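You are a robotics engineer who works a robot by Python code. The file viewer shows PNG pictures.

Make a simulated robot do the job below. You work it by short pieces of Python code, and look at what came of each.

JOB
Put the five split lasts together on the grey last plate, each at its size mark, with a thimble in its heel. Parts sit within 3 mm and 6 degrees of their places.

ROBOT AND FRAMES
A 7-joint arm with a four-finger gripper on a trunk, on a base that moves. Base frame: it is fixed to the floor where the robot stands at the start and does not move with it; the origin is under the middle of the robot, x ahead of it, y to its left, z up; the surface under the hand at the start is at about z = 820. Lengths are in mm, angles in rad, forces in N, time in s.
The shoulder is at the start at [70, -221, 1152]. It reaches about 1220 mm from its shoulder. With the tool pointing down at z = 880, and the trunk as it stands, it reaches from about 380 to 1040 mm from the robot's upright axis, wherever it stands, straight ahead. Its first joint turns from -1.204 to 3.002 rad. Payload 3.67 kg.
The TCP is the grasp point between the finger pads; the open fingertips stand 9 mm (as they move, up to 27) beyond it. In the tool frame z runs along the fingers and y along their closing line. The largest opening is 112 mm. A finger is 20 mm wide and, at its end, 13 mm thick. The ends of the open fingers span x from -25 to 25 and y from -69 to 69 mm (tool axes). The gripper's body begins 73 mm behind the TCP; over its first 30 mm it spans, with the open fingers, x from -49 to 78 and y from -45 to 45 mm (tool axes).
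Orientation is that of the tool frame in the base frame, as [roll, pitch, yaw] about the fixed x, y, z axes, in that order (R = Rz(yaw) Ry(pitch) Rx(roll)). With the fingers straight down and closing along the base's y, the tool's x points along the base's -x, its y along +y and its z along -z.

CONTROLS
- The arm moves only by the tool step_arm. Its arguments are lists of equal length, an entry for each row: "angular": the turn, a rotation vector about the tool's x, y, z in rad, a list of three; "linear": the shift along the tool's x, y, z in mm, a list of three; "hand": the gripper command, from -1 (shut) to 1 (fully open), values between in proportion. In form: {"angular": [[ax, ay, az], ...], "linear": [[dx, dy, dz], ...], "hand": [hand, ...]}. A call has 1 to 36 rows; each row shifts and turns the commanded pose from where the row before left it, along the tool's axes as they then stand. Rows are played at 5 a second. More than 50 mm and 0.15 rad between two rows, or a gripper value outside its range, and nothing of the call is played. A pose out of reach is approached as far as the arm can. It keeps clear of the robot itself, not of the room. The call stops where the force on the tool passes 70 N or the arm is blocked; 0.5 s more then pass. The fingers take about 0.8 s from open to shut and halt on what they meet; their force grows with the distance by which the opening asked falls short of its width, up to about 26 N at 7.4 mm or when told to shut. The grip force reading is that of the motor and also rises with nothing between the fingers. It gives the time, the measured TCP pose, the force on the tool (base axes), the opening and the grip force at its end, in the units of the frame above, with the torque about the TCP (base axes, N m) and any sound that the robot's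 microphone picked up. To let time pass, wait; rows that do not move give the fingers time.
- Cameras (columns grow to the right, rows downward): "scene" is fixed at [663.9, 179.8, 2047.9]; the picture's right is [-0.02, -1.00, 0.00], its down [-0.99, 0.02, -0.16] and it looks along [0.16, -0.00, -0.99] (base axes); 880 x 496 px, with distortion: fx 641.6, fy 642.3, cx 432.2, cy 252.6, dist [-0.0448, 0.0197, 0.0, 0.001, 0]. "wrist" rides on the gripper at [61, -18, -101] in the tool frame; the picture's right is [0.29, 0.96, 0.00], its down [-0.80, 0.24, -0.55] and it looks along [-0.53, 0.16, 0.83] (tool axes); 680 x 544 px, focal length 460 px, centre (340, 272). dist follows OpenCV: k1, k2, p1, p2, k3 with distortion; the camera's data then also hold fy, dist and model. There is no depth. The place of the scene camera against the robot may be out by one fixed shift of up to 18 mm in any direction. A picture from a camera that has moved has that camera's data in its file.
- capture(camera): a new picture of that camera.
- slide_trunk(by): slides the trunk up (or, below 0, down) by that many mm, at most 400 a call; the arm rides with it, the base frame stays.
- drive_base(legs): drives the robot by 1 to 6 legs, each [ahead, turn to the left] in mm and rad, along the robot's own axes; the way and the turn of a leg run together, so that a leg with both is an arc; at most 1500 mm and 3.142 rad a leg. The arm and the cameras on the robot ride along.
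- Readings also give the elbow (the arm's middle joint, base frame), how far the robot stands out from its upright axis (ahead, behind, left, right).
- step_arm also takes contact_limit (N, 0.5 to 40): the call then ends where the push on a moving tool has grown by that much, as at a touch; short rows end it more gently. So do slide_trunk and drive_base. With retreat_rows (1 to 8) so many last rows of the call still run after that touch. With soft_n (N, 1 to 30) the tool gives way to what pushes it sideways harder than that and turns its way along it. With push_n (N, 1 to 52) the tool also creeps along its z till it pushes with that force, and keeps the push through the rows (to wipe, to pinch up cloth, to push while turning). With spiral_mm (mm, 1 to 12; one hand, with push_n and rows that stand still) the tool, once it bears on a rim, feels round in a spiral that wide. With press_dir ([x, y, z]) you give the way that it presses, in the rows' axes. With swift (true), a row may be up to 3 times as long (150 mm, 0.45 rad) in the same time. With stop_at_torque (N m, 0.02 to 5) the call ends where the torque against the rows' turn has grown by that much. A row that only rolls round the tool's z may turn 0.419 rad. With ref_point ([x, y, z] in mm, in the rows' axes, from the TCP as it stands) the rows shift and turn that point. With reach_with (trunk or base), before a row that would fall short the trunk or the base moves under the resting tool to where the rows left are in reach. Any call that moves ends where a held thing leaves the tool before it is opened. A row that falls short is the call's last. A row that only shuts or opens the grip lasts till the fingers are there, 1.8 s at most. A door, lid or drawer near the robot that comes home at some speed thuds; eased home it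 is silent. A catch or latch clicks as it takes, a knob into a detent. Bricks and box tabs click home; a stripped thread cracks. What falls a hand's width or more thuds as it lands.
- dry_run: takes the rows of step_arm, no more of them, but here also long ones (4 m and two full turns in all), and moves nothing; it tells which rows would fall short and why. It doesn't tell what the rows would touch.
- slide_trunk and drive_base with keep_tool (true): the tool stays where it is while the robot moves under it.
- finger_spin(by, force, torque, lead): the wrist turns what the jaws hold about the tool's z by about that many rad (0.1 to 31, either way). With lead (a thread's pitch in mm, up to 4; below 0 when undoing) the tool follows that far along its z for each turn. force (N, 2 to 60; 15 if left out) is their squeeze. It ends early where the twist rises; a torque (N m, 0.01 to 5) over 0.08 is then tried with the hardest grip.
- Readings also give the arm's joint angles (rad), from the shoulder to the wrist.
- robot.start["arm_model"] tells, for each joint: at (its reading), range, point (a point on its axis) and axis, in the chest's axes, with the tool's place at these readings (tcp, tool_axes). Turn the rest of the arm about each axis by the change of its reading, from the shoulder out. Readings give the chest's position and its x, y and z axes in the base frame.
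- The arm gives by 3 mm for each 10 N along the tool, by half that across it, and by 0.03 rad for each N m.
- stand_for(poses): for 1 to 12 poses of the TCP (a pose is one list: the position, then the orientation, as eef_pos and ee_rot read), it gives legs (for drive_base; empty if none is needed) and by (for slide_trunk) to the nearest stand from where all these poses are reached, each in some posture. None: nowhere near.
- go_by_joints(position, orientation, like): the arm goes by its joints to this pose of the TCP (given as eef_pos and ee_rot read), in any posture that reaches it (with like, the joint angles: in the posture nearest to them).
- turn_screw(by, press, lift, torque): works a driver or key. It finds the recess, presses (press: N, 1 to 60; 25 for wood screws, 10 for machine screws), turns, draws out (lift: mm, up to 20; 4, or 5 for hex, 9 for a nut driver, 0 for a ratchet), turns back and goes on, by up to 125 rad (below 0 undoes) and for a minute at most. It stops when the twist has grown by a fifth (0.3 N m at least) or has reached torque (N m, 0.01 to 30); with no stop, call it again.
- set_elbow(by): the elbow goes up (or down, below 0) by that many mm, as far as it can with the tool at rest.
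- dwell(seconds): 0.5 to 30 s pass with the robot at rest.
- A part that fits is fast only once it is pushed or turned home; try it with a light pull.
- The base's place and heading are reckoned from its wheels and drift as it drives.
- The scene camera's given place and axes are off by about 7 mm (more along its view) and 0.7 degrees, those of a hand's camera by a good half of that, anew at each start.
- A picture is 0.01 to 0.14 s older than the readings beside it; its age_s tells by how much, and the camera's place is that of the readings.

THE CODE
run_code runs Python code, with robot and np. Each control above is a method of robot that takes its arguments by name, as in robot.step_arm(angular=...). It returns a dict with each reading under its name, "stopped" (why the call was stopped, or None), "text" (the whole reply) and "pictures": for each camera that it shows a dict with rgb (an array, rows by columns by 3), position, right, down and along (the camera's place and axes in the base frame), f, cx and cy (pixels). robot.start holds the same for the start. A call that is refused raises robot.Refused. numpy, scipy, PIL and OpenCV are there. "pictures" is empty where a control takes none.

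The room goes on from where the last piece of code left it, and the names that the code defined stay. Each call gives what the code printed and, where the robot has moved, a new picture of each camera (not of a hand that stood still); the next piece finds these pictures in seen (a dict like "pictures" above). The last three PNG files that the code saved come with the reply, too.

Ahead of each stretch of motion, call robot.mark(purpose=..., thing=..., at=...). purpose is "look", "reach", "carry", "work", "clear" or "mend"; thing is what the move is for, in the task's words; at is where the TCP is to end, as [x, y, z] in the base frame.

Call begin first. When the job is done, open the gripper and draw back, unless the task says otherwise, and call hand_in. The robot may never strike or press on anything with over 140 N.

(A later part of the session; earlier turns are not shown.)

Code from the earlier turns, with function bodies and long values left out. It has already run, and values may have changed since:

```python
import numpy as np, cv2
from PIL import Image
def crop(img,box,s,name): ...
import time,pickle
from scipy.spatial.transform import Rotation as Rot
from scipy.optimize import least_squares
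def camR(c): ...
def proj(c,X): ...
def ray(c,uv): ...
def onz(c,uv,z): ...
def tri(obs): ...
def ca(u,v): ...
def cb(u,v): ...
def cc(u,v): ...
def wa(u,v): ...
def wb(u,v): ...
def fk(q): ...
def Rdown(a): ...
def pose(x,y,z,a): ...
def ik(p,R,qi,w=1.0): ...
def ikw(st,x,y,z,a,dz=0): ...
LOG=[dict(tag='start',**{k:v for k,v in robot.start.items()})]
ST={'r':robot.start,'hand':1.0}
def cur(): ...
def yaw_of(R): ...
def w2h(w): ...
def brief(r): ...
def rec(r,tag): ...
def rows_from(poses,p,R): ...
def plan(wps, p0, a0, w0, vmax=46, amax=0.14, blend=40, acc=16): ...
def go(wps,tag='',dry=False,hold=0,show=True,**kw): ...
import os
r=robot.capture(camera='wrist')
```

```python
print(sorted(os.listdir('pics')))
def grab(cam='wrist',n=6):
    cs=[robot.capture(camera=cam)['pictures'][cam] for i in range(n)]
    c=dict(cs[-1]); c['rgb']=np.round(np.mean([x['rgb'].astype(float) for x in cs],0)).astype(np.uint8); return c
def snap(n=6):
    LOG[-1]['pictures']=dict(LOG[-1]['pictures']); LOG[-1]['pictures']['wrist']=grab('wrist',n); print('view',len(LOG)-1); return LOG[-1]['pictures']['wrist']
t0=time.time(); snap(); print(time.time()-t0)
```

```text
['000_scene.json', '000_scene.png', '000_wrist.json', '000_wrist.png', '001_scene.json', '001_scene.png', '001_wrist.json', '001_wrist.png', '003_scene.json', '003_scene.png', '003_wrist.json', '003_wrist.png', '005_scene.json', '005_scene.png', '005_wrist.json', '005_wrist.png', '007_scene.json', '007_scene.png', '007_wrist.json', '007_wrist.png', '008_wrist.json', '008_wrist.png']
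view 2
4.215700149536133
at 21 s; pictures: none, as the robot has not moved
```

```python
import json
j=json.load(open('pics/005_wrist.json')); print(j)
c={k:(np.array(v) if isinstance(v,list) else v) for k,v in j.items()}; c['rgb']=np.array(Image.open('pics/005_wrist.png').convert('RGB'))
LOG[1]['pictures']={'wrist':c}
for L in LOG:
    c=L['pictures']['wrist']; p=np.array(L['eef_pos']); R=Rot.from_euler('xyz',L['ee_rot']).as_matrix()
    print(L['tag'],R.T@(c['position']-p),np.round(Rot.from_matrix(R.T@camR(c)).as_rotvec(),4).tolist(),c['age_s'])
    q=np.array(L['joint angles']); t,Rr,_=fk(q); C=np.array(L['chest axes']).T
    print('   model tcp',C@t+L['chest position'],p)
from PIL import ImageDraw
def zoom(img,box,s,name,pts=(),lines=(),g=0.8):
    a=np.clip((img.astype(float)/255)**g*255,0,255).astype(np.uint8)
    im=Image.fromarray(a).crop(box); im=im.resize((im.width*s,im.height*s),Image.BICUBIC); d=ImageDraw.Draw(im)
    T=lambda u,v:((u+0.5-box[0])*s-0.5,(v+0.5-box[1])*s-0.5)
    for u,v in pts:
        x,y=T(u,v); d.line([x-5,y,x+5,y],fill=(255,0,255)); d.line([x,y-5,x,y+5],fill=(255,0,255))
    for l in lines:
        d.line([T(u,v) for u,v in l],fill=(255,255,0))
    if name: im.save(name)
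    return im
def Z(box,s): return lambda x,y:((x+0.5)/s-0.5+box[0],(y+0.5)/s-0.5+box[1])
W=lambda i:LOG[i]['pictures']['wrist']
zoom(W(1)['rgb'],(270,80,490,360),4,'a.png')
zoom(W(1)['rgb'],(70,30,310,400),3,'b.png')
zoom(W(2)['rgb'],(90,170,330,400),5,'c.png')
```

```text
{'position': [804.1, 178.7, 1190.1], 'right': [0.1545, 0.988, -0.0028], 'down': [0.8221, -0.1269, 0.5551], 'along': [0.5481, -0.0881, -0.8318], 'f': 460.4, 'cx': 340.0, 'cy': 272.0, 'age_s': 0.037}
start [  62.99  -18.28 -100.74] [-0.5028, -0.3739, 1.2397] 0.047
   model tcp [ 618.11  141.83 1156.69] [ 620.8  142.  1157.4]
pre1 [  61.56  -19.3  -103.07] [-0.5046, -0.374, 1.2374] 0.037
   model tcp [ 867.93  168.52 1088.41] [ 868.   169.  1087.1]
drove [  61.07  -20.4  -102.43] [-0.503, -0.3736, 1.2412] 0.029
   model tcp [ 873.43  196.92 1088.03] [ 875.1  198.6 1087.1]
at 21 s; pictures: a.png, b.png, c.png
```

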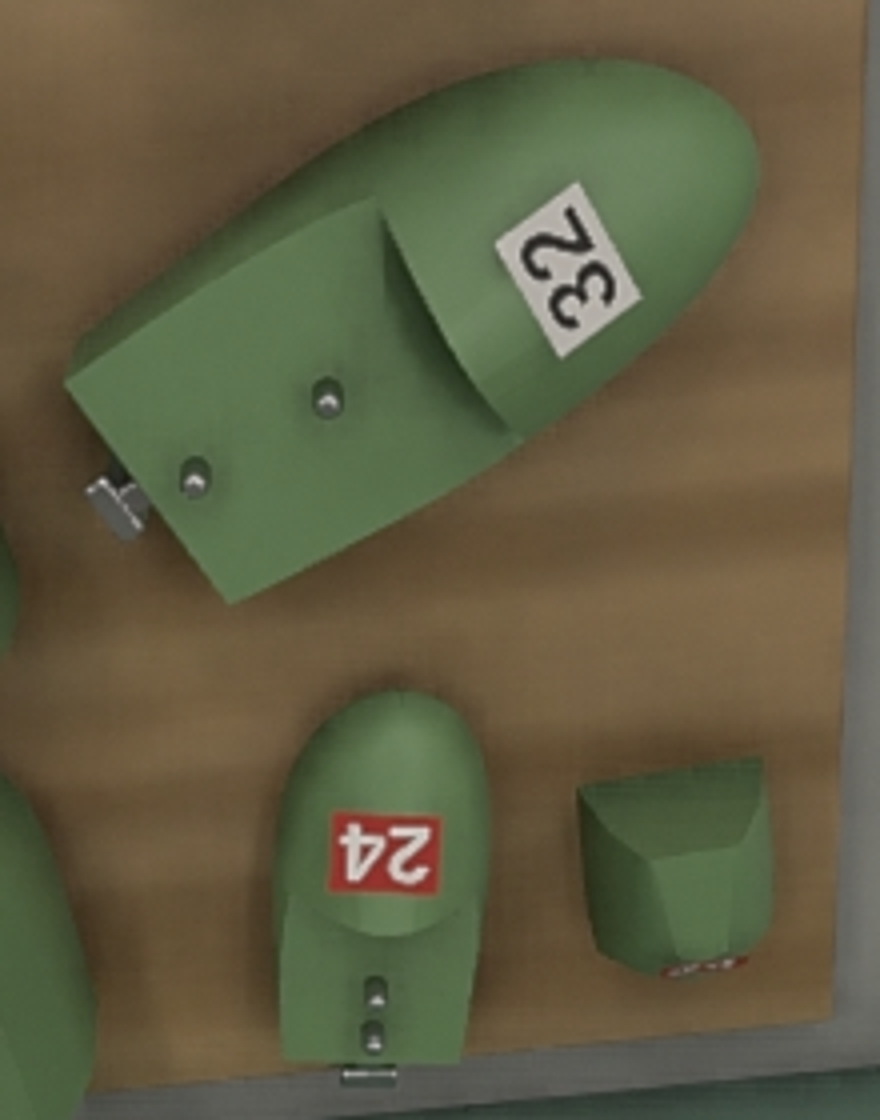

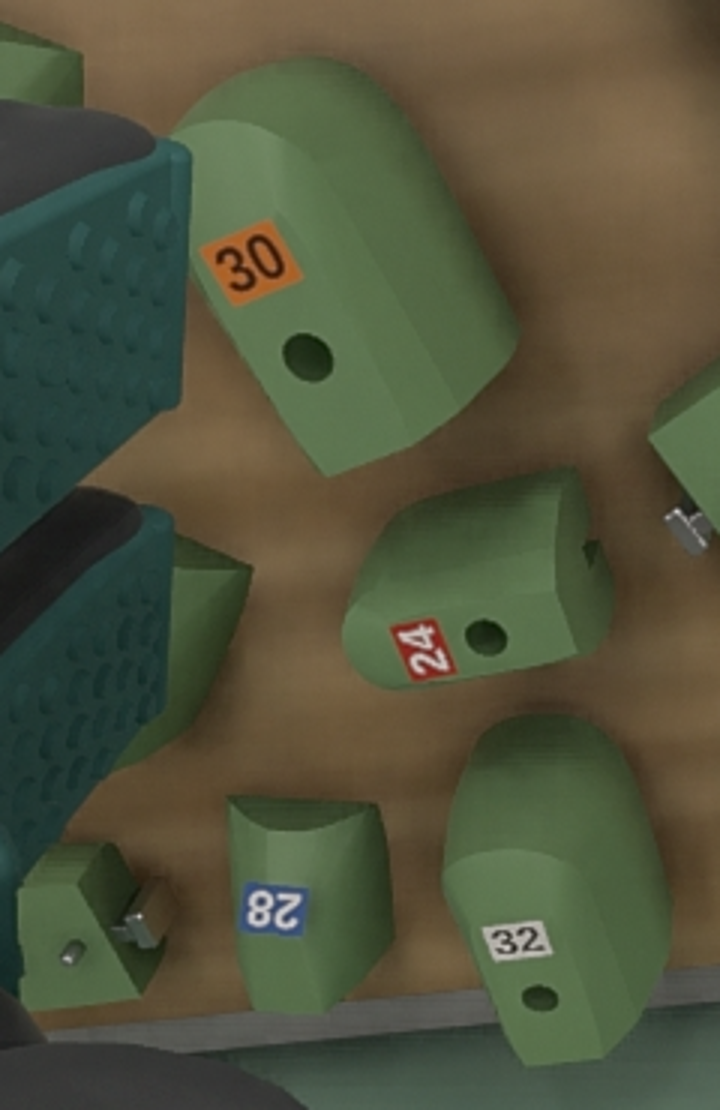

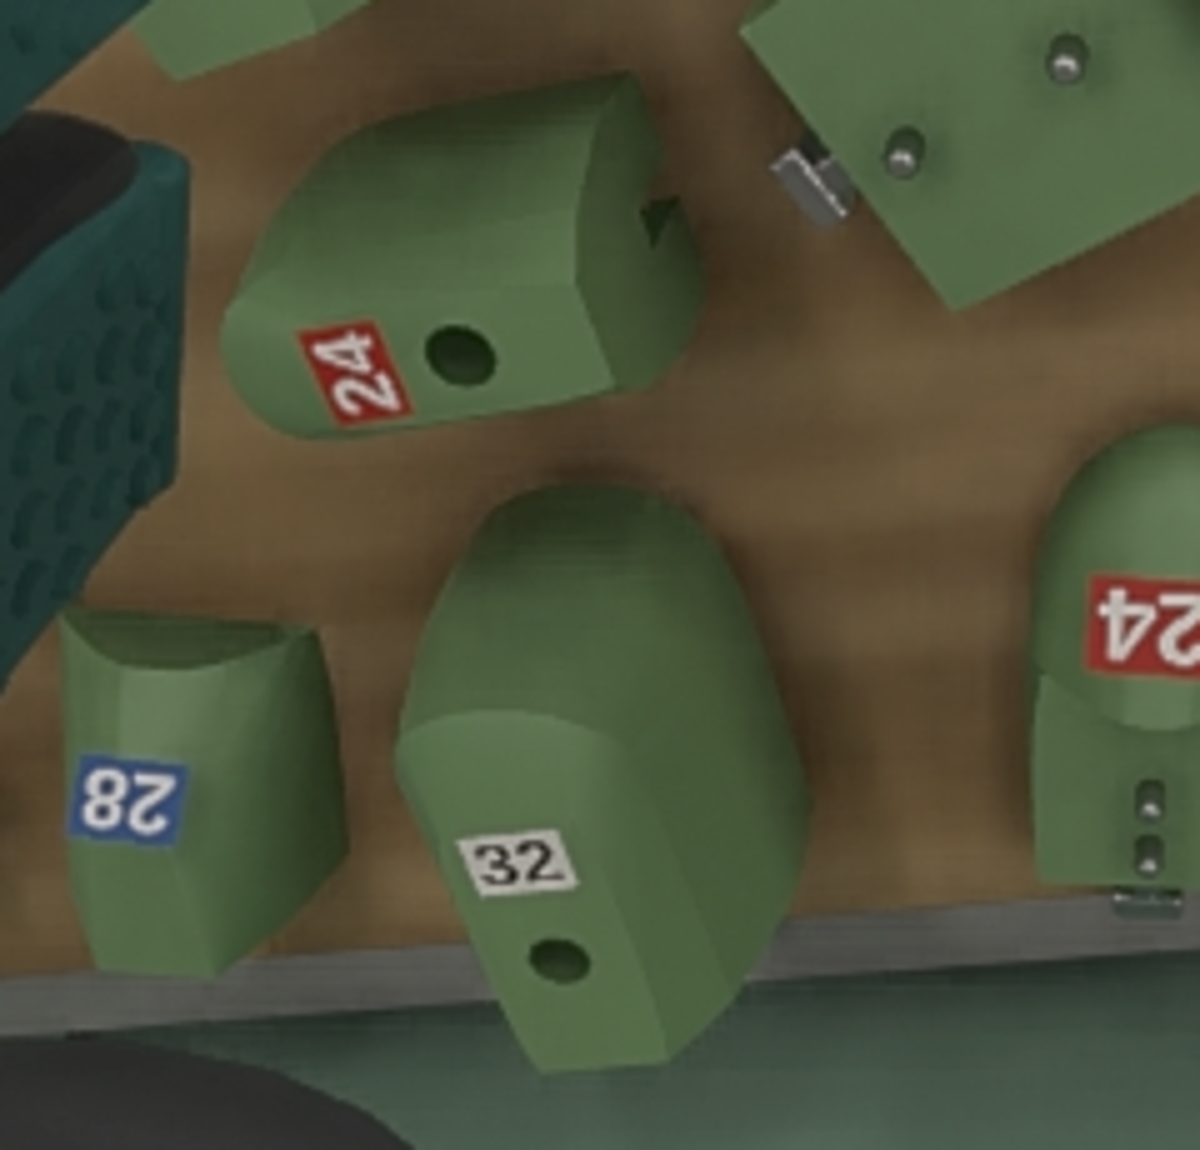

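```python
CT=np.array([61.0,-18.3,-101.0]); RTC=Rdown(0).T@camR(W(0))
def tool_of(c):
    R=camR(c)@RTC.T; return c['position']-R@CT,R
for i in range(3):
    p,R=tool_of(W(i)); print(p,yaw_of(R),R[:2,2]*1000)
z1=Z((270,80),4); z1b=Z((70,30),3); z2=Z((90,170),5); z0=Z((70,200),4)
for n,a,b in [('f32 L',z0(679,538),z1(66,383)),('f32 R',z0(722,677),z1(231,604)),('pinF',z0(836,611),z1(327,402)),('pinR',z0(736,620),z1(194,483)),('board',z0(1000,980),z1(832,1018)),
   ('h30 hole',z0(437,461),z1b(308,357)),('h24 hole',z0(470,656),z1b(486,637)),('c24 bl',z0(896,808),z1(578,789)),('c24 br',z0(1013,828),z1(762,759)),('step',z0(911,519),z1(375,199))]:
    print(n,*tri([(W(0),a),(W(1),b)]))
zoom(W(2)['rgb'],(225,85,445,360),4,'a.png')
```

```text
[ 618.6  142.  1157. ] -1.6046272140465483e-16 [0. 0.]
[ 867.04  168.57 1089.14] -0.4466972000523736 [ 0.22 -2.79]
[ 873.97  196.77 1088.4 ] -0.42132277201426493 [-1.77 -0.82]
f32 L [931.05 115.11 854.35] [np.float64(0.909871818155601), np.float64(0.9098718181555581)]
f32 R [984.35 137.77 852.95] [np.float64(1.3040187010166708), np.float64(1.304018701016541)]
pinF [939.83 164.32 860.97] [np.float64(1.0281713093436142), np.float64(1.028171309343695)]
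pinR [952.79 136.6  860.05] [np.float64(0.6786943257385523), np.float64(0.6786943257385989)]
board [1148.49  270.08  820.22] [np.float64(1.4316496868806623), np.float64(1.4316496868806603)]
h30 hole [886.6   52.71 893.73] [np.float64(0.7356861135535491), np.float64(0.7356861135533697)]
h24 hole [968.45  66.2  879.8 ] [np.float64(0.7738493986970918), np.float64(0.7738493986972775)]
c24 bl [1063.83  208.77  821.5 ] [np.float64(1.028643417057891), np.float64(1.0286434170579237)]
c24 br [1061.14  251.65  822.47] [np.float64(2.0369074966459375), np.float64(2.036907496646145)]
step [905.28 178.04 853.9 ] [np.float64(1.1649926397270824), np.float64(1.1649926397270578)]
at 21 s; pictures: a.png
```

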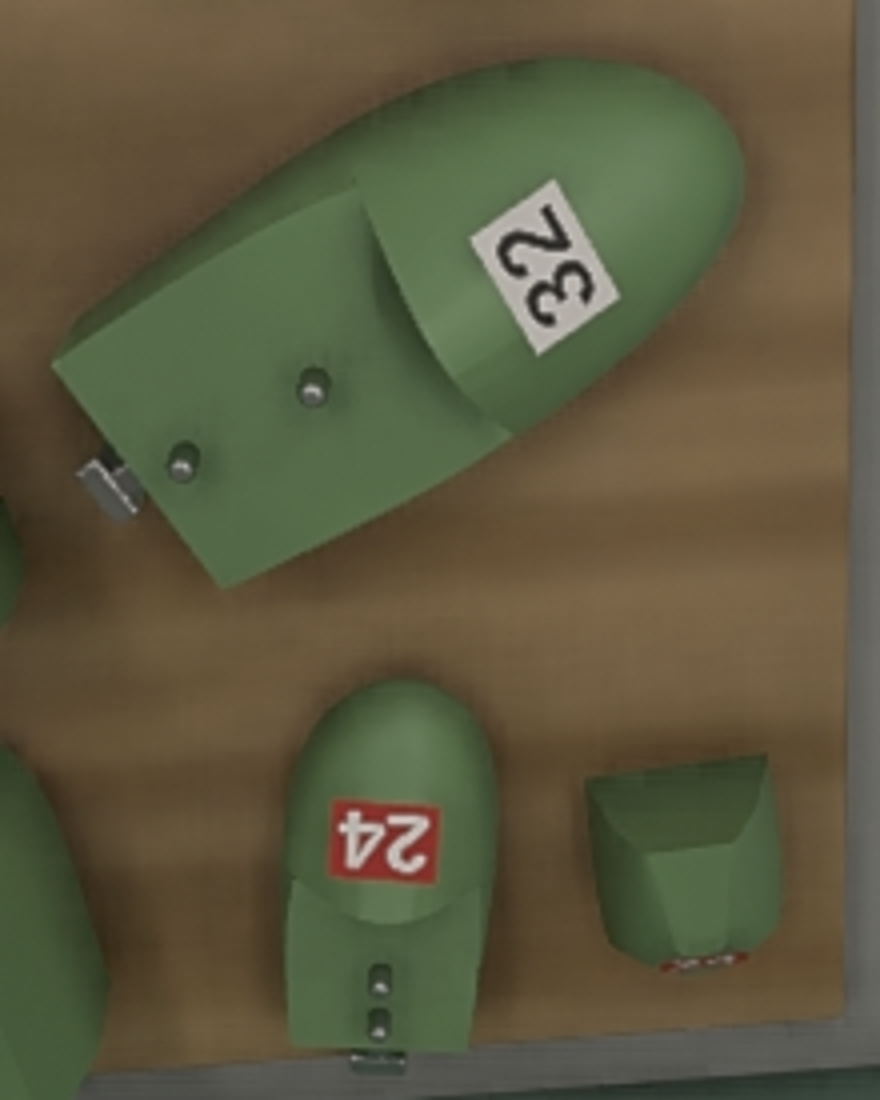

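```python
z2a=Z((225,85),4)
X=onz(W(2),[z2a(52,364),z2a(222,588),z2a(356,178),z2a(514,433)],853.5); print(X)
print(onz(W(2),[z2a(313,391),z2a(183,465)],860.5))
X1=onz(W(1),[z1(66,383),z1(231,604),z1(375,199),z1(521,440)],853.5); print(X1)
d=X[1]-X[0]; print(np.linalg.norm(d),np.arctan2(d[1],d[0])-np.pi/2, np.linalg.norm(X[3]-X[2]), np.linalg.norm(X[2:].mean(0)-X[:2].mean(0)))
d=X[:2].mean(0)-X[2:].mean(0); print(np.arctan2(d[1],d[0]))
```

```text
[[933.81 109.26 853.5 ]
 [986.03 131.88 853.5 ]
 [906.19 172.97 853.5 ]
 [959.46 195.75 853.5 ]]
[[942.91 159.07 860.5 ]
 [954.74 131.33 860.5 ]]
[[931.03 115.83 853.5 ]
 [983.53 139.08 853.5 ]
 [905.11 179.17 853.5 ]
 [956.26 201.51 853.5 ]]
56.90717448837879 -1.1619807026361195 57.93975933011386 69.30264532699367
-1.1692059546366473
at 21 s; pictures: none, as the robot has not moved
```

```python
def cur():
    c=LOG[-1]['pictures'].get('wrist')
    if c is not None: return tool_of(c)
    r=ST['r']; return np.array(r['eef_pos'],float), Rot.from_euler('xyz',r['ee_rot']).as_matrix()
def rec(r,tag,n=4):
    ST['r']=r; LOG.append(dict(tag=tag,**r)); brief(r); c=snap(n); p,R=tool_of(c)
    print('   camTCP',p,'a %.4f'%yaw_of(R),'tilt mrad',R[:2,2]*1000,'cmd',ST['cmd']); return r
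robot.mark(purpose='reach',thing='forepart of last 32',at=[931,188,850])
r=go([(918.5,217,950,-1.165,88)],'f32 pre')
zoom(W(3)['rgb'],(140,0,560,400),3,'a.png')
```

```text
t 23.6 pos [918.2, 218.5, 950.7] a -1.1666 zaxis [-0.0038, -0.0027] F [-0.9, 0.3, 0.5] M [0.05, 0.0, 0.0] w 88.5 gf 0.1 stop None
view 3
   camTCP [918.33 218.89 950.94] a -1.1674 tilt mrad [-2.42 -2.9 ] cmd [918.5  217.   950.    -1.17  88.  ]
at 24 s; pictures: scene, wrist, a.png
```

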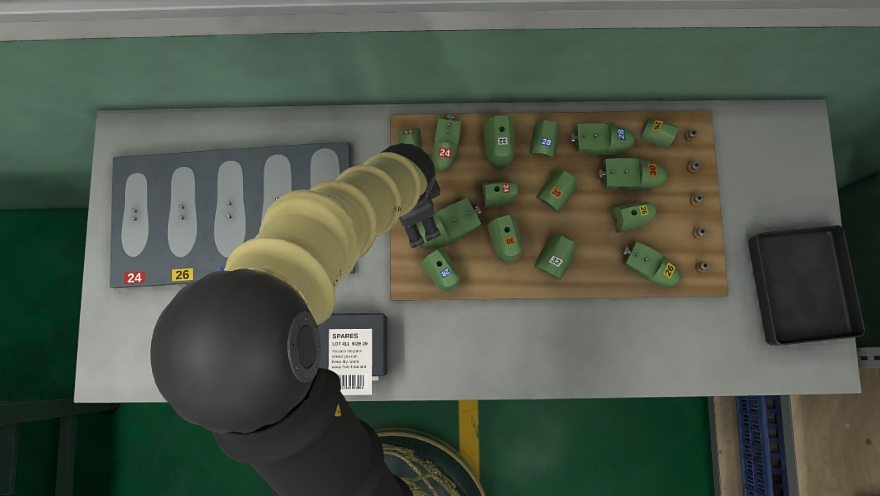

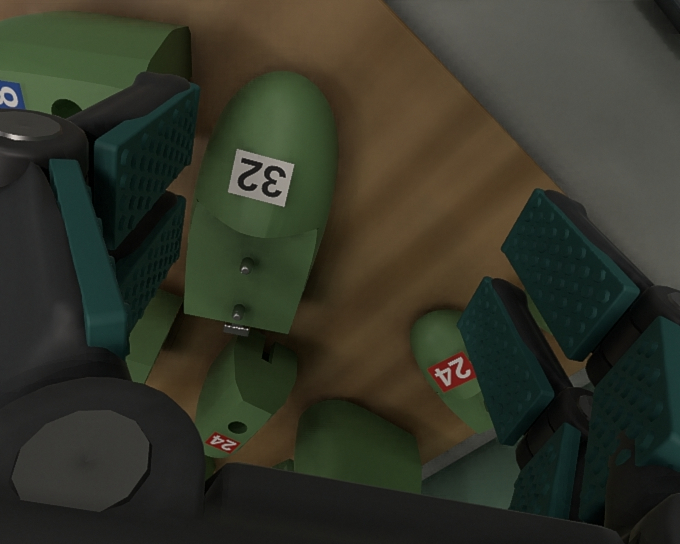

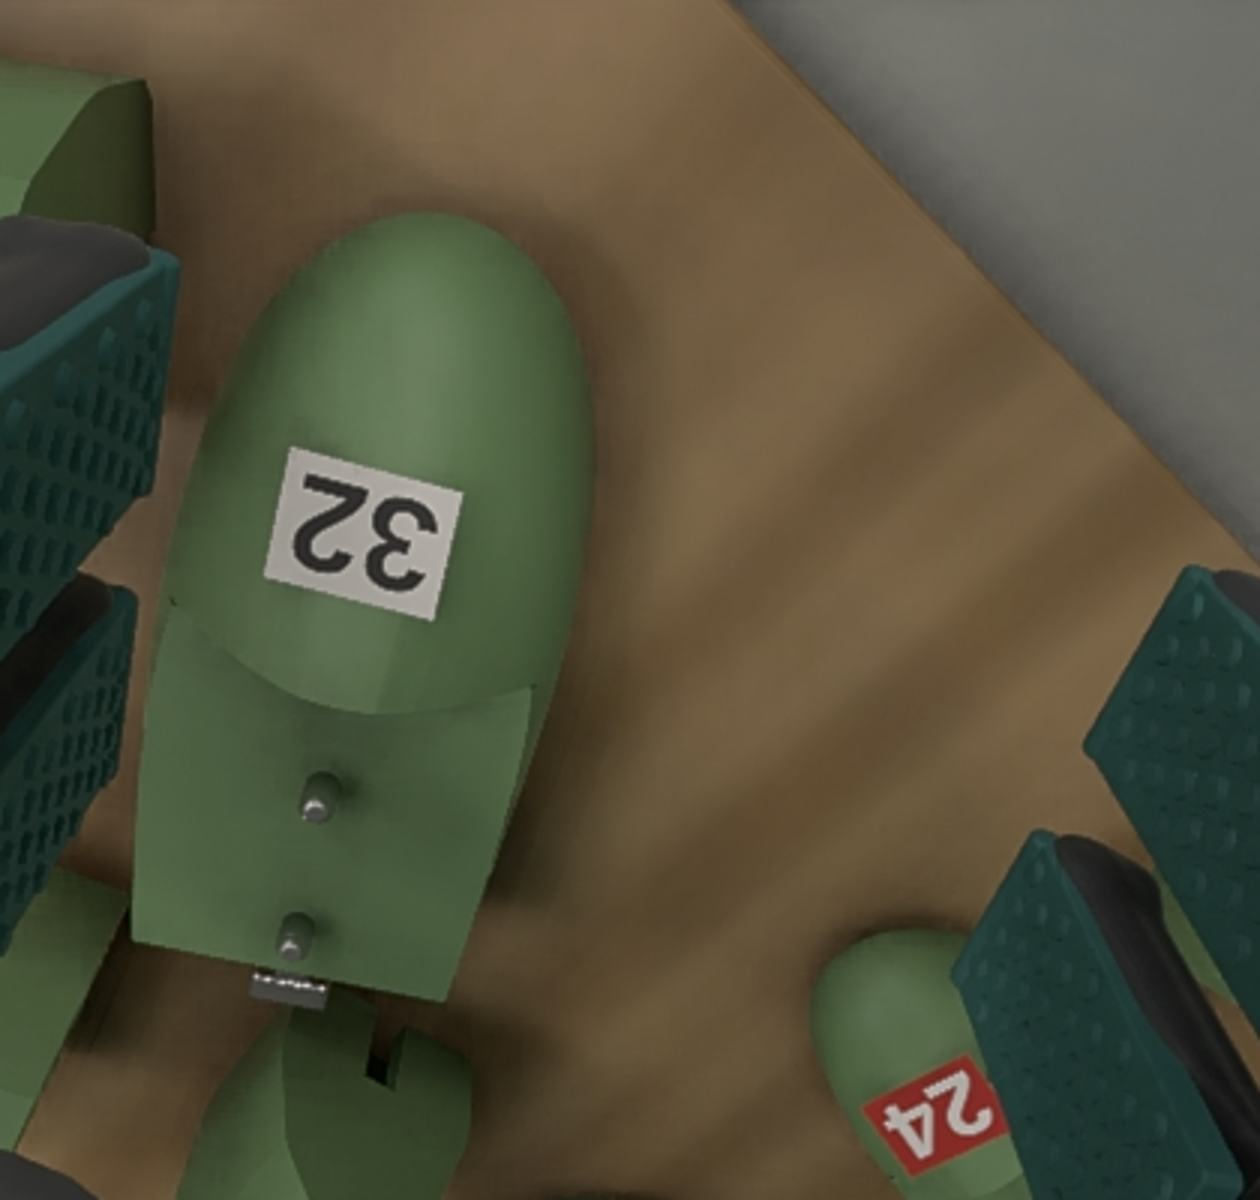

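```python
from scipy.ndimage import map_coordinates, gaussian_filter
def samp(img,P):
    return np.stack([map_coordinates(img[:,:,k].astype(float),[P[...,1],P[...,0]],order=1,mode='nearest') for k in range(3)],-1)
def edge_pts(img,P,N,rng=2.5):
    t=np.arange(-rng-1,rng+1.01,0.25); Q=P[:,None,:]+N[:,None,:]*t[None,:,None]
    T=np.c_[-N[:,1],N[:,0]][:,None,:]
    v=(samp(img,Q)+samp(img,Q+T*0.8)+samp(img,Q-T*0.8))/3
    g=np.linalg.norm(v[:,6:]-v[:,:-6],axis=2); tt=t[3:-3]
    out=[];st=[]
    for gi in g:
        k=int(np.argmax(gi*(1-0.15*(tt/rng)**2))); lo,hi=max(0,k-4),min(len(gi),k+5); w=np.maximum(gi[lo:hi]-0.5*gi[k],0)+1e-9
        out.append((tt[lo:hi]*w).sum()/w.sum()); st.append(gi[k])
    return P+N*np.array(out)[:,None],np.array(st)
def fit_line(img,a,b,rng=2.5,f0=0.15,f1=0.85):
    a=np.array(a,float);b=np.array(b,float); L=np.linalg.norm(b-a); d=(b-a)/L; n=np.array([-d[1],d[0]])
    s=np.linspace(f0,f1,max(6,int(L*(f1-f0)))); P=a+np.outer(s*L,d)
    Q,g=edge_pts(img,P,np.tile(n,(len(P),1)),rng); o=(Q-a)@n; w=np.ones(len(s))
    for it in range(6):
        k=np.polyfit(s,o,1,w=w); e=o-np.polyval(k,s); w=1/(1+(e/0.3)**2)
    return a+n*k[1], b+n*(k[0]+k[1])
def isect(l1,l2):
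    h=lambda l:np.cross(np.r_[l[0],1],np.r_[l[1],1]); x=np.cross(h(l1),h(l2)); return x[:2]/x[2]
def quad(img,C,rng=1.6,it=2):
    C=np.array(C,float)
    for k in range(it):
        ls=[fit_line(img,C[i],C[(i+1)%4],rng) for i in range(4)]; C=np.array([isect(ls[i-1],ls[i]) for i in range(4)])
    return C
def corner(img,c,a,b,rng=2.0,L=14):
    c=np.array(c,float); u=lambda p:(np.array(p)-c)/np.linalg.norm(np.array(p)-c)
    return isect(fit_line(img,c,c+u(a)*L,rng,0.15,1),fit_line(img,c,c+u(b)*L,rng,0.15,1))
def hole(img,uv,r):
    x0,y0=int(round(uv[0])),int(round(uv[1])); k=int(r*1.8)+1
    g=img[y0-k:y0+k+1,x0-k:x0+k+1,1].astype(float); yy,xx=np.mgrid[-k:k+1,-k:k+1]; rr=np.hypot(xx,yy)
    bg=np.median(g[(rr>r*1.3)&(rr<r*1.7)]); fg=np.percentile(g[rr<r*0.8],85)
    w=np.clip((bg-g)/(bg-fg)*1.6-0.3,0,1)*(rr<r*1.45)
    return np.array([x0+(w*xx).sum()/w.sum(),y0+(w*yy).sum()/w.sum()])
OBS={}
def ob(v,n,uv,s=0.3): OBS[(v,n)]=(np.array(uv,float),s)
def obq(v,n,C,s=0.25):
    C2=quad(W(v)['rgb'],C); 
    for i in range(4): ob(v,n+str(i),C2[i],s)
    print(v,n,np.round(np.linalg.norm(C2-np.array(C),axis=1),1))
z3=Z((140,0),3)
obq(3,'f32lab',[z3(290,447),z3(463,492),z3(433,621),z3(264,577)])
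obq(2,'f32lab',[z2a(470,239),z2a(555,179),z2a(620,296),z2a(539,354)][::1][0:1]+[z2a(555,179),z2a(620,296),z2a(539,354)])
```

```text
3 f32lab [0.4 0.1 0.2 0.5]
2 f32lab [0.4 0.3 0.2 0.5]
at 24 s; pictures: none, as the robot has not moved
```

```python
zoom(W(3)['rgb'],(120,60,260,280),5,'a.png',g=0.6)
zoom(W(3)['rgb'],(440,170,660,460),4,'b.png',g=0.6)
zoom(W(3)['rgb'],(170,240,330,470),5,'c.png',g=0.6)
```

```text
at 24 s; pictures: a.png, b.png, c.png
```

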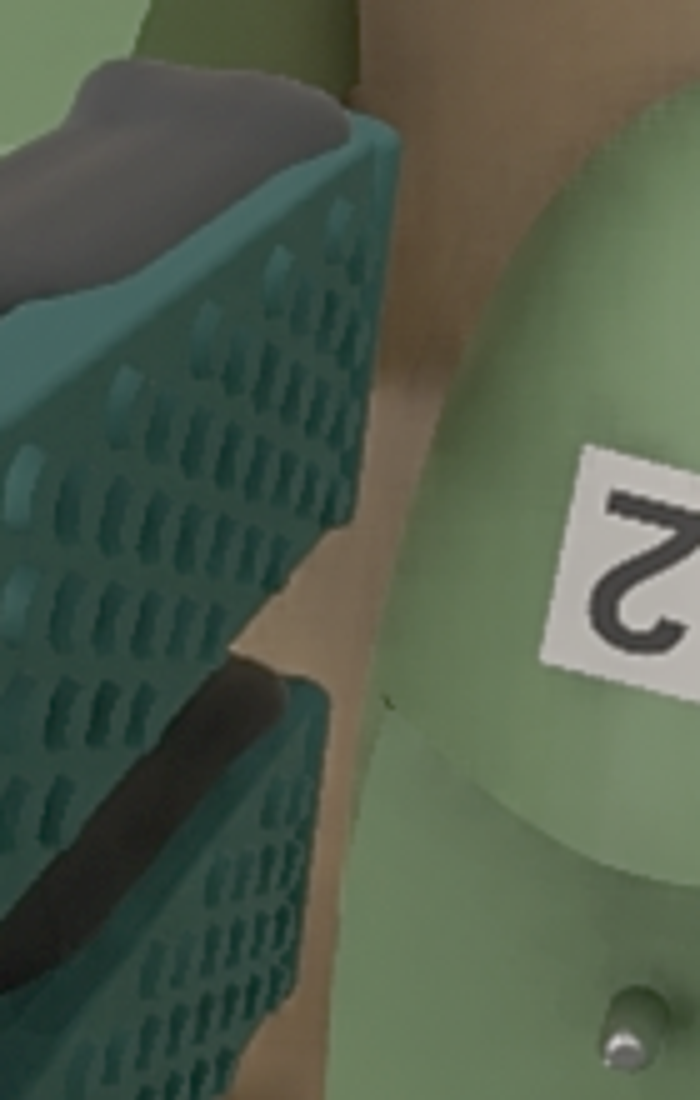

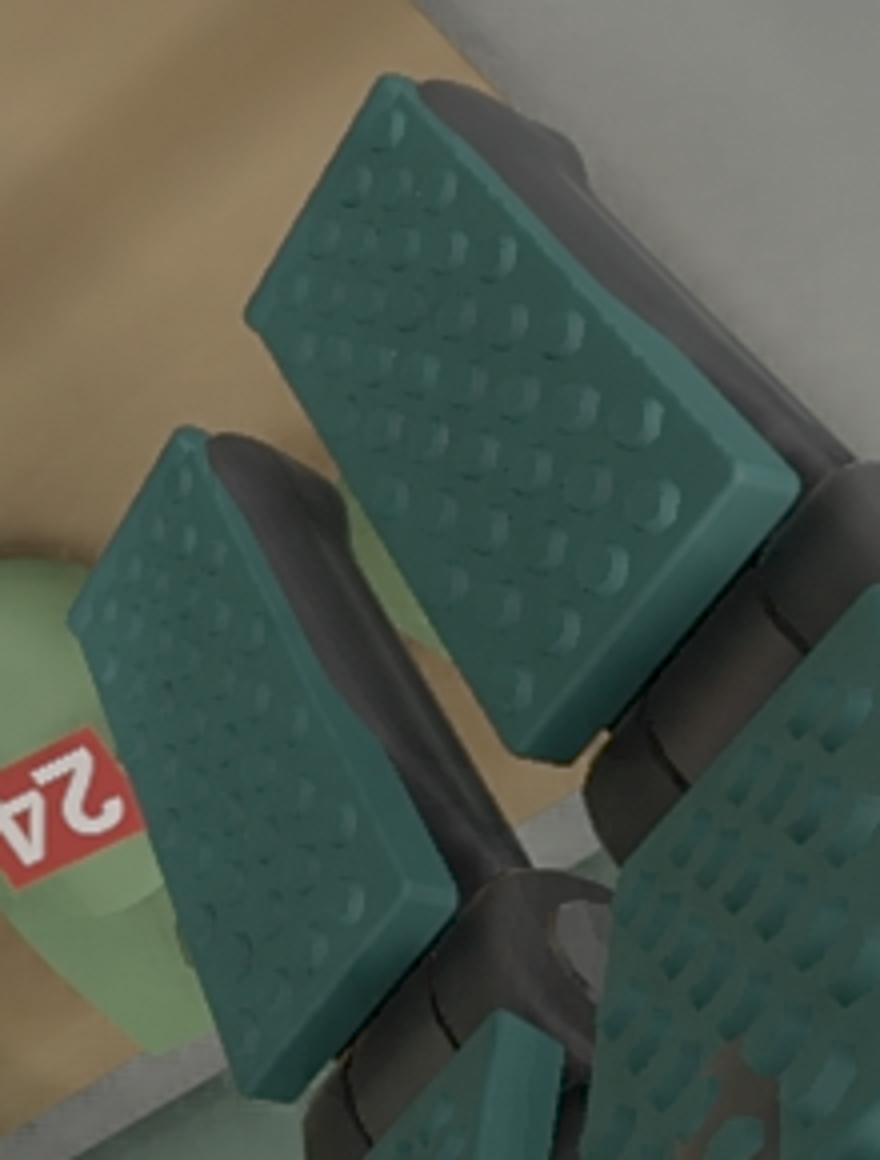

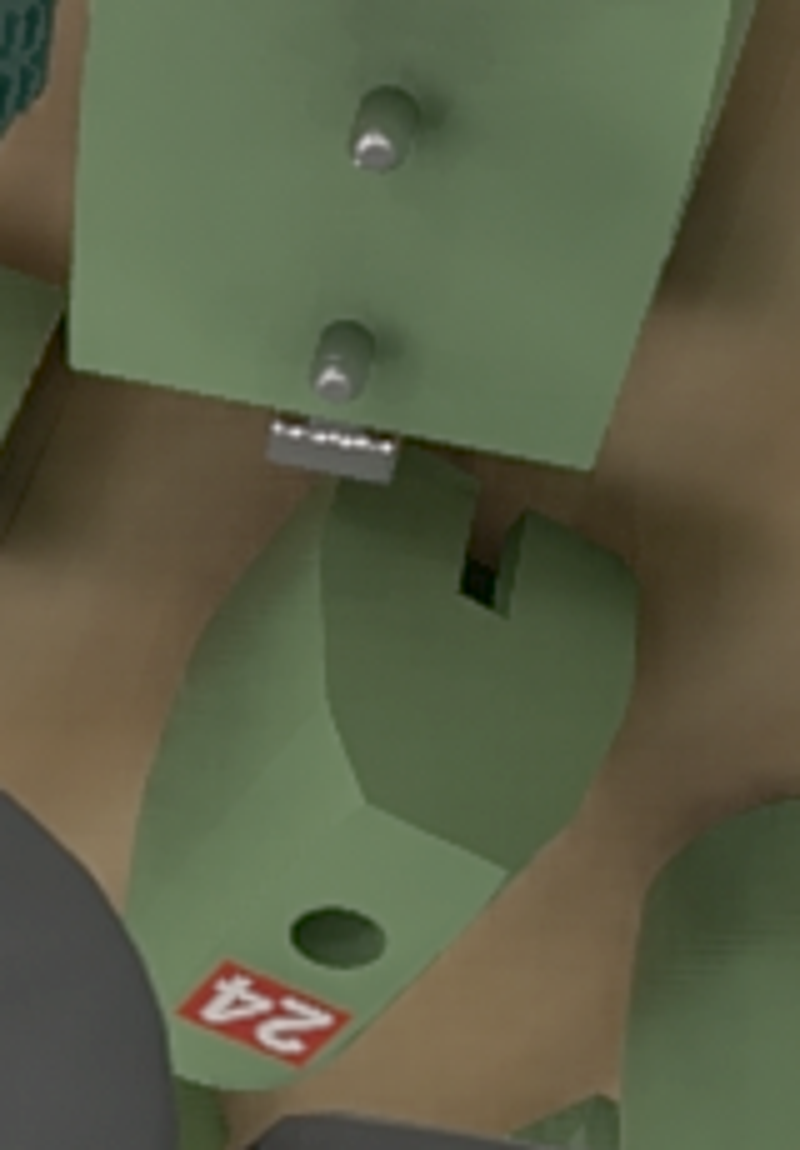

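```python
obq(2,'f32lab',[z2a(555,179),z2a(620,296),z2a(539,354),z2a(470,239)])
obq(1,'f32lab',[z1(579,183),z1(641,297),z1(561,358),z1(496,243)])
obq(0,'f32lab',[z0(1027,567),z0(1040,637),z0(981,648),z0(968,577)])
obq(1,'f24lab',[z1(334,812),z1(443,818),z1(437,897),z1(329,892)])
obq(2,'f24lab',[z2a(333,800),z2a(441,803),z2a(436,884),z2a(328,879)])
obq(0,'f24lab',[z0(731,801),z0(800,817),z0(781,868),z0(713,851)])
z3c=Z((170,240),5)
obq(3,'h24lab',[z3c(227,960),z3c(355,1015),z3c(305,1068),z3c(177,1012)],0.4)
obq(2,'h24lab',[z2(375,319),z2(413,417),z2(335,428),z2(297,330)],0.3)
obq(1,'h24lab',[z1b(435,618),z1b(456,675),z1b(411,684),z1b(390,627)],0.3)
obq(0,'h24lab',[z0(433,629),z0(431,670),z0(385,665),z0(388,624)],0.4)
obq(2,'h32lab',[z2(456,838),z2(559,829),z2(579,889),z2(477,898)],0.3)
obq(1,'h32lab',[z1b(482,926),z1b(544,920),z1b(554,955),z1b(491,962)],0.3)
obq(1,'h30lab',[z1b(200,249),z1b(274,219),z1b(303,277),z1b(231,308)],0.3)
obq(0,'h30lab',[z0(390,370),z0(463,373),z0(466,419),z0(393,416)],0.3)
for v,n,uv,r_ in [(0,'h24',z0(470,656),4),(1,'h24',z1b(486,637),6.5),(2,'h24',z2(461,356),6.5),(3,'h24',z3c(338,937),8),(0,'h30',z0(437,461),5),(1,'h30',z1b(308,357),8),
   (0,'h28',z0(978,390),5),(1,'h32',z1b(540,997),5),(2,'h32',z2(560,960),5)]:
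    h=hole(W(v)['rgb'],uv,r_); print(v,n,h-uv); ob(v,n+'hole',h,0.3)
ob(1,'h28hole',(350.5,12),0.6); ob(2,'h28hole',(292.5,16),0.6)
for v,(L_,R_,SL,SR) in {0:(z0(679,538),z0(722,677),z0(911,519),z0(925,660)),1:(z1(66,383),z1(231,604),z1(375,199),z1(521,440)),2:(z2a(52,364),z2a(222,588),z2a(356,178),z2a(514,433)),3:(z3c(68,367),z3c(594,470),z3(172,603),z3(531,686))}.items():
    a=corner(W(v)['rgb'],L_,R_,SL,1.5); b=corner(W(v)['rgb'],R_,L_,SR,1.5); print(v,a-L_,b-R_)
    ob(v,'f32L',a,0.3); ob(v,'f32R',b,0.3)
ob(2,'f32SL',z2a(356,178),.7);ob(3,'f32SL',z3(172,603),.7);ob(1,'f32SL',z1(375,199),.7);ob(2,'f32SR',z2a(514,433),.7);ob(3,'f32SR',z3(531,686),.7);ob(1,'f32SR',z1(521,440),.7)
for v,a,b in [(1,z1(327,403),z1(194,484)),(2,z2a(313,392),z2a(183,466)),(3,z3c(376,156),z3c(334,388))]: ob(v,'f32pF',a,.5); ob(v,'f32pR',b,.5)
ob(1,'boardFL',z1(832,1018),.6);ob(2,'boardFL',z2a(845,1017),.6);ob(0,'boardFL',z0(1000,980),.7)
ob(1,'c24bl',z1(578,789),.5);ob(2,'c24bl',z2a(587,778),.5);ob(0,'c24bl',z0(896,808),.6);ob(1,'c24br',z1(762,759),.5);ob(2,'c24br',z2a(768,755),.5);ob(0,'c24br',z0(1013,828),.6)
ob(3,'h24tl',z3c(366,803),.5);ob(2,'h24tl',z2(574,283),.5);ob(3,'h24tr',z3c(512,872),.5);ob(2,'h24tr',z2(613,390),.5)
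# fingertip corners (tool frame): name -> (view, x, side)
za=Z((120,60),5); zb=Z((440,170),4)
FING=[(3,25,-1,za(402,133)),(3,5,-1,za(353,522)),(3,-5,-1,za(331,690)),(3,-25,-1,za(294,1003)),(3,25,1,zb(386,70)),(3,5,1,zb(243,318)),(3,-5,1,zb(180,424)),(3,-25,1,zb(66,624))]
CAL=dict(he=np.zeros(6),pre=np.zeros(3),dv={}); PT={}
def camc(v,he=None,pre=None,dv=None):
    he=CAL['he'] if he is None else he; pre=CAL['pre'] if pre is None else pre
    if dv is None: dv=CAL['dv'].get(v,np.zeros(6))
    c=W(v); p,R=tool_of(c)
    p=p+dv[:3]; R=Rot.from_rotvec(dv[3:]).as_matrix()@R
    if v<2:
        Rz=Rot.from_euler('z',pre[2]).as_matrix(); o=np.array([950,150,0]); p=Rz@(p-o)+o+[pre[0],pre[1],0]; R=Rz@R
    Rc=R@Rot.from_rotvec(he[3:]).as_matrix()@RTC
    return dict(position=p+R@(CT+he[:3]),right=Rc[:,0],down=Rc[:,1],along=Rc[:,2],f=c['f'],cx=c['cx'],cy=c['cy'],rgb=c['rgb'])
def camt(he=None):
    he=CAL['he'] if he is None else he; Rc=Rot.from_rotvec(he[3:]).as_matrix()@RTC
    return dict(position=CT+he[:3],right=Rc[:,0],down=Rc[:,1],along=Rc[:,2],f=460.4,cx=340.,cy=272.)
def BA(sp=0.3,sr=0.0007,verbose=True):
    names=sorted({n for v,n in OBS if sum(1 for v2,n2 in OBS if n2==n)>1}); views=sorted({v for v,n in OBS if n in names})
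    X0=np.array([tri([(camc(v),OBS[(v,n2)][0]) for v,n2 in OBS if n2==n])[0] for n in names])
    fv=sorted({f[0] for f in FING}); byv={v:[n for n in names if (v,n) in OBS] for v in views}
    idx={v:[names.index(n) for n in byv[v]] for v in views}; uv={v:np.array([OBS[(v,n)][0] for n in byv[v]]) for v in views}; sg={v:np.array([OBS[(v,n)][1] for n in byv[v]])[:,None] for v in views}
    nv=len(views); nf=len(fv)
    def un(x): return x[:6],x[6:9],x[9:9+6*nv].reshape(-1,6),x[9+6*nv:9+6*nv+2*nf].reshape(-1,2),x[9+6*nv+2*nf:].reshape(-1,3)
    def f(x):
        he,pre,dv,ff,X=un(x); r=[he[:3]/3,he[3:]/0.006,(dv[:,:3]/sp).ravel(),(dv[:,3:]/sr).ravel(),pre/[20,20,.05]]
        for i,v in enumerate(views): r.append(((proj(camc(v,he,pre,dv[i]),X[idx[v]])-uv[v])/sg[v]).ravel())
        ct=camt(he)
        r.append((proj(ct,[[x_,s*ff[fv.index(v),0],ff[fv.index(v),1]] for v,x_,s,u in FING])-np.array([u for *_,u in FING])).ravel()/1.5)
        return np.concatenate(r)
    x0=np.r_[CAL['he'],CAL['pre'],np.zeros(6*nv),np.tile([44,18],nf),X0.ravel()]
    s=least_squares(f,x0,x_scale='jac',loss='soft_l1',f_scale=2); he,pre,dv,ff,X=un(s.x)
    CAL.update(he=he,pre=pre,dv=dict(zip(views,dv))); PT.update(dict(zip(names,X)))
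    sd=np.sqrt(np.diag(np.linalg.pinv(s.jac.T@s.jac)))
    print('he',he[:3],he[3:]*1000,'sd',sd[:3],sd[3:6]*1000,'pre',pre[:2],pre[2]*1000,'fing',ff.tolist(),'rms',np.sqrt(np.mean(s.fun**2)))
    for i,v in enumerate(views):
        e=proj(camc(v),X[idx[v]])-uv[v]; en=np.linalg.norm(e,axis=1)
        if verbose: print(v,'dv',dv[i,:3],dv[i,3:]*1000,'rms px %.2f'%np.sqrt((en**2).mean()),[(byv[v][k],round(en[k],1)) for k in np.where(en>1)[0]])
    if verbose: print('finger res',s.fun[-2*len(FING):]*1.5)
BA()
for n in PT: print(n,PT[n])
```

```text
2 f32lab [0.3 0.2 0.5 0.4]
1 f32lab [0.8 0.1 0.3 0.7]
0 f32lab [0.8 1.7 0.5 2. ]
1 f24lab [0.7 0.5 1.1 0.4]
2 f24lab [0.5 0.8 0.6 0.6]
0 f24lab [3.3 2.6 2.9 1.5]
3 h24lab [2.3 2.2 1.4 1.4]
2 h24lab [0.6 3.8 3.1 1.2]
1 h24lab [3.  2.6 2.8 3.4]
0 h24lab [2.6 1.8 1.7 2.7]
2 h32lab [0.2 0.6 0.4 0.6]
1 h32lab [0.7 1.1 0.4 0.9]
1 h30lab [1.  1.5 0.5 0.8]
0 h30lab [1.9 1.9 0.4 2.6]
0 h24 [-0.1   0.03]
1 h24 [-0.04  0.06]
2 h24 [-0.19 -0.12]
3 h24 [-0.23  0.09]
0 h30 [-0.05  0.11]
1 h30 [-0.08  0.04]
0 h28 [0.02 0.07]
1 h32 [-0.08  0.32]
2 h32 [-0.14  0.05]
0 [-0.82 -0.23] [-0.12  0.02]
1 [-0.86 -0.12] [-0.55  0.34]
2 [-0.44  0.03] [-0.03  0.55]
3 [ 0.05 -0.01] [-0.8   0.14]
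he [ 1.32 -0.42  0.17] [ 13.81 -16.01   2.57] sd [1.   0.82 3.  ] [4.03 2.52 3.48] pre [-4.94 -5.52] -7.19589242943766 fing [[46.82563325812028, 19.26509648287397]] rms 13.330681682673676
0 dv [ 0.3   0.11 -0.06] [15.69  0.29 -0.91] rms px 1.64 [('f24lab1', np.float64(2.4)), ('f24lab2', np.float64(1.2)), ('f32L', np.float64(3.4)), ('f32R', np.float64(3.3)), ('f32lab0', np.float64(1.2)), ('f32lab1', np.float64(1.2)), ('f32lab2', np.float64(2.0)), ('h24hole', np.float64(1.9)), ('h24lab0', np.float64(2.5)), ('h24lab1', np.float64(1.3)), ('h24lab3', np.float64(3.6))]
1 dv [-0.3  -0.11  0.15] [-0.72  0.12  1.11] rms px 2.29 [('f24lab2', np.float64(1.0)), ('f32L', np.float64(8.4)), ('f32R', np.float64(7.9)), ('f32SL', np.float64(3.6)), ('f32SR', np.float64(1.4)), ('f32lab3', np.float64(1.2)), ('f32pF', np.float64(2.2)), ('f32pR', np.float64(3.5)), ('h24hole', np.float64(1.6)), ('h24lab3', np.float64(1.3))]
2 dv [-8.49 -1.02 -0.26] [-1.79  0.26  3.23] rms px 3.11 [('f32L', np.float64(9.2)), ('f32R', np.float64(8.2)), ('f32SL', np.float64(1.1)), ('f32SR', np.float64(1.1)), ('f32lab3', np.float64(1.6)), ('f32pF', np.float64(2.3)), ('f32pR', np.float64(2.9)), ('h24hole', np.float64(1.9)), ('h24lab0', np.float64(3.0)), ('h24lab1', np.float64(1.9)), ('h24lab2', np.float64(2.6)), ('h24lab3', np.float64(3.4)), ('h24tl', np.float64(6.5)), ('h24tr', np.float64(6.3)), ('h28hole', np.float64(1.4))]
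3 dv [16.64  1.03  0.16] [  -0.     -0.18 -129.74] rms px 3.91 [('f32L', np.float64(5.4)), ('f32R', np.float64(2.3)), ('f32SL', np.float64(3.6)), ('f32lab1', np.float64(4.2)), ('f32pF', np.float64(3.8)), ('f32pR', np.float64(8.8)), ('h24hole', np.float64(6.3)), ('h24lab0', np.float64(1.9)), ('h24lab1', np.float64(7.5)), ('h24lab2', np.float64(1.1))]
finger res [-1.34  5.5  -0.12  0.78  0.52 -0.82  1.27 -6.75 -2.33  5.57 -0.41  1.62  0.33  0.88  1.95 -2.98]
boardFL [1113.97  249.73  855.16]
c24bl [1040.58  194.38  850.04]
c24br [1038.1   234.77  850.98]
f24lab0 [1015.71  142.17  883.88]
f24lab1 [1026.38  163.68  875.12]
f24lab2 [1048.23  159.75  872.43]
f24lab3 [1033.48  139.17  886.19]
f32L [911.   109.79 880.59]
f32R [957.78 131.21 884.03]
f32SL [892.27 168.2  876.61]
f32SR [939.24 188.68 882.98]
f32lab0 [895.78 201.05 880.58]
f32lab1 [916.36 210.17 883.95]
f32lab2 [921.35 195.17 892.56]
f32lab3 [900.66 186.28 887.93]
f32pF [923.29 155.79 889.27]
f32pR [931.94 131.21 893.81]
h24hole [961.43  56.83 889.29]
h24lab0 [956.2   43.66 887.52]
h24lab1 [967.54  45.66 891.24]
h24lab2 [970.58  35.79 889.54]
h24lab3 [954.65  35.57 888.88]
h24tl [959.82  71.8  881.31]
h24tr [977.69  73.51 883.97]
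h28hole [822.25 169.77 902.91]
h30hole [878.73  46.33 905.97]
h30lab0 [853.    33.61 908.71]
h30lab1 [849.86  50.14 907.85]
h30lab2 [862.41  52.34 907.27]
h30lab3 [866.9   33.39 902.89]
h32hole [1062.31   47.41  914.72]
h32lab0 [1033.86   38.83  914.9 ]
h32lab1 [1032.61   56.31  915.96]
h32lab2 [1046.7    55.57  914.51]
h32lab3 [1046.32   38.87  915.14]
at 24 s; pictures: none, as the robot has not moved
```

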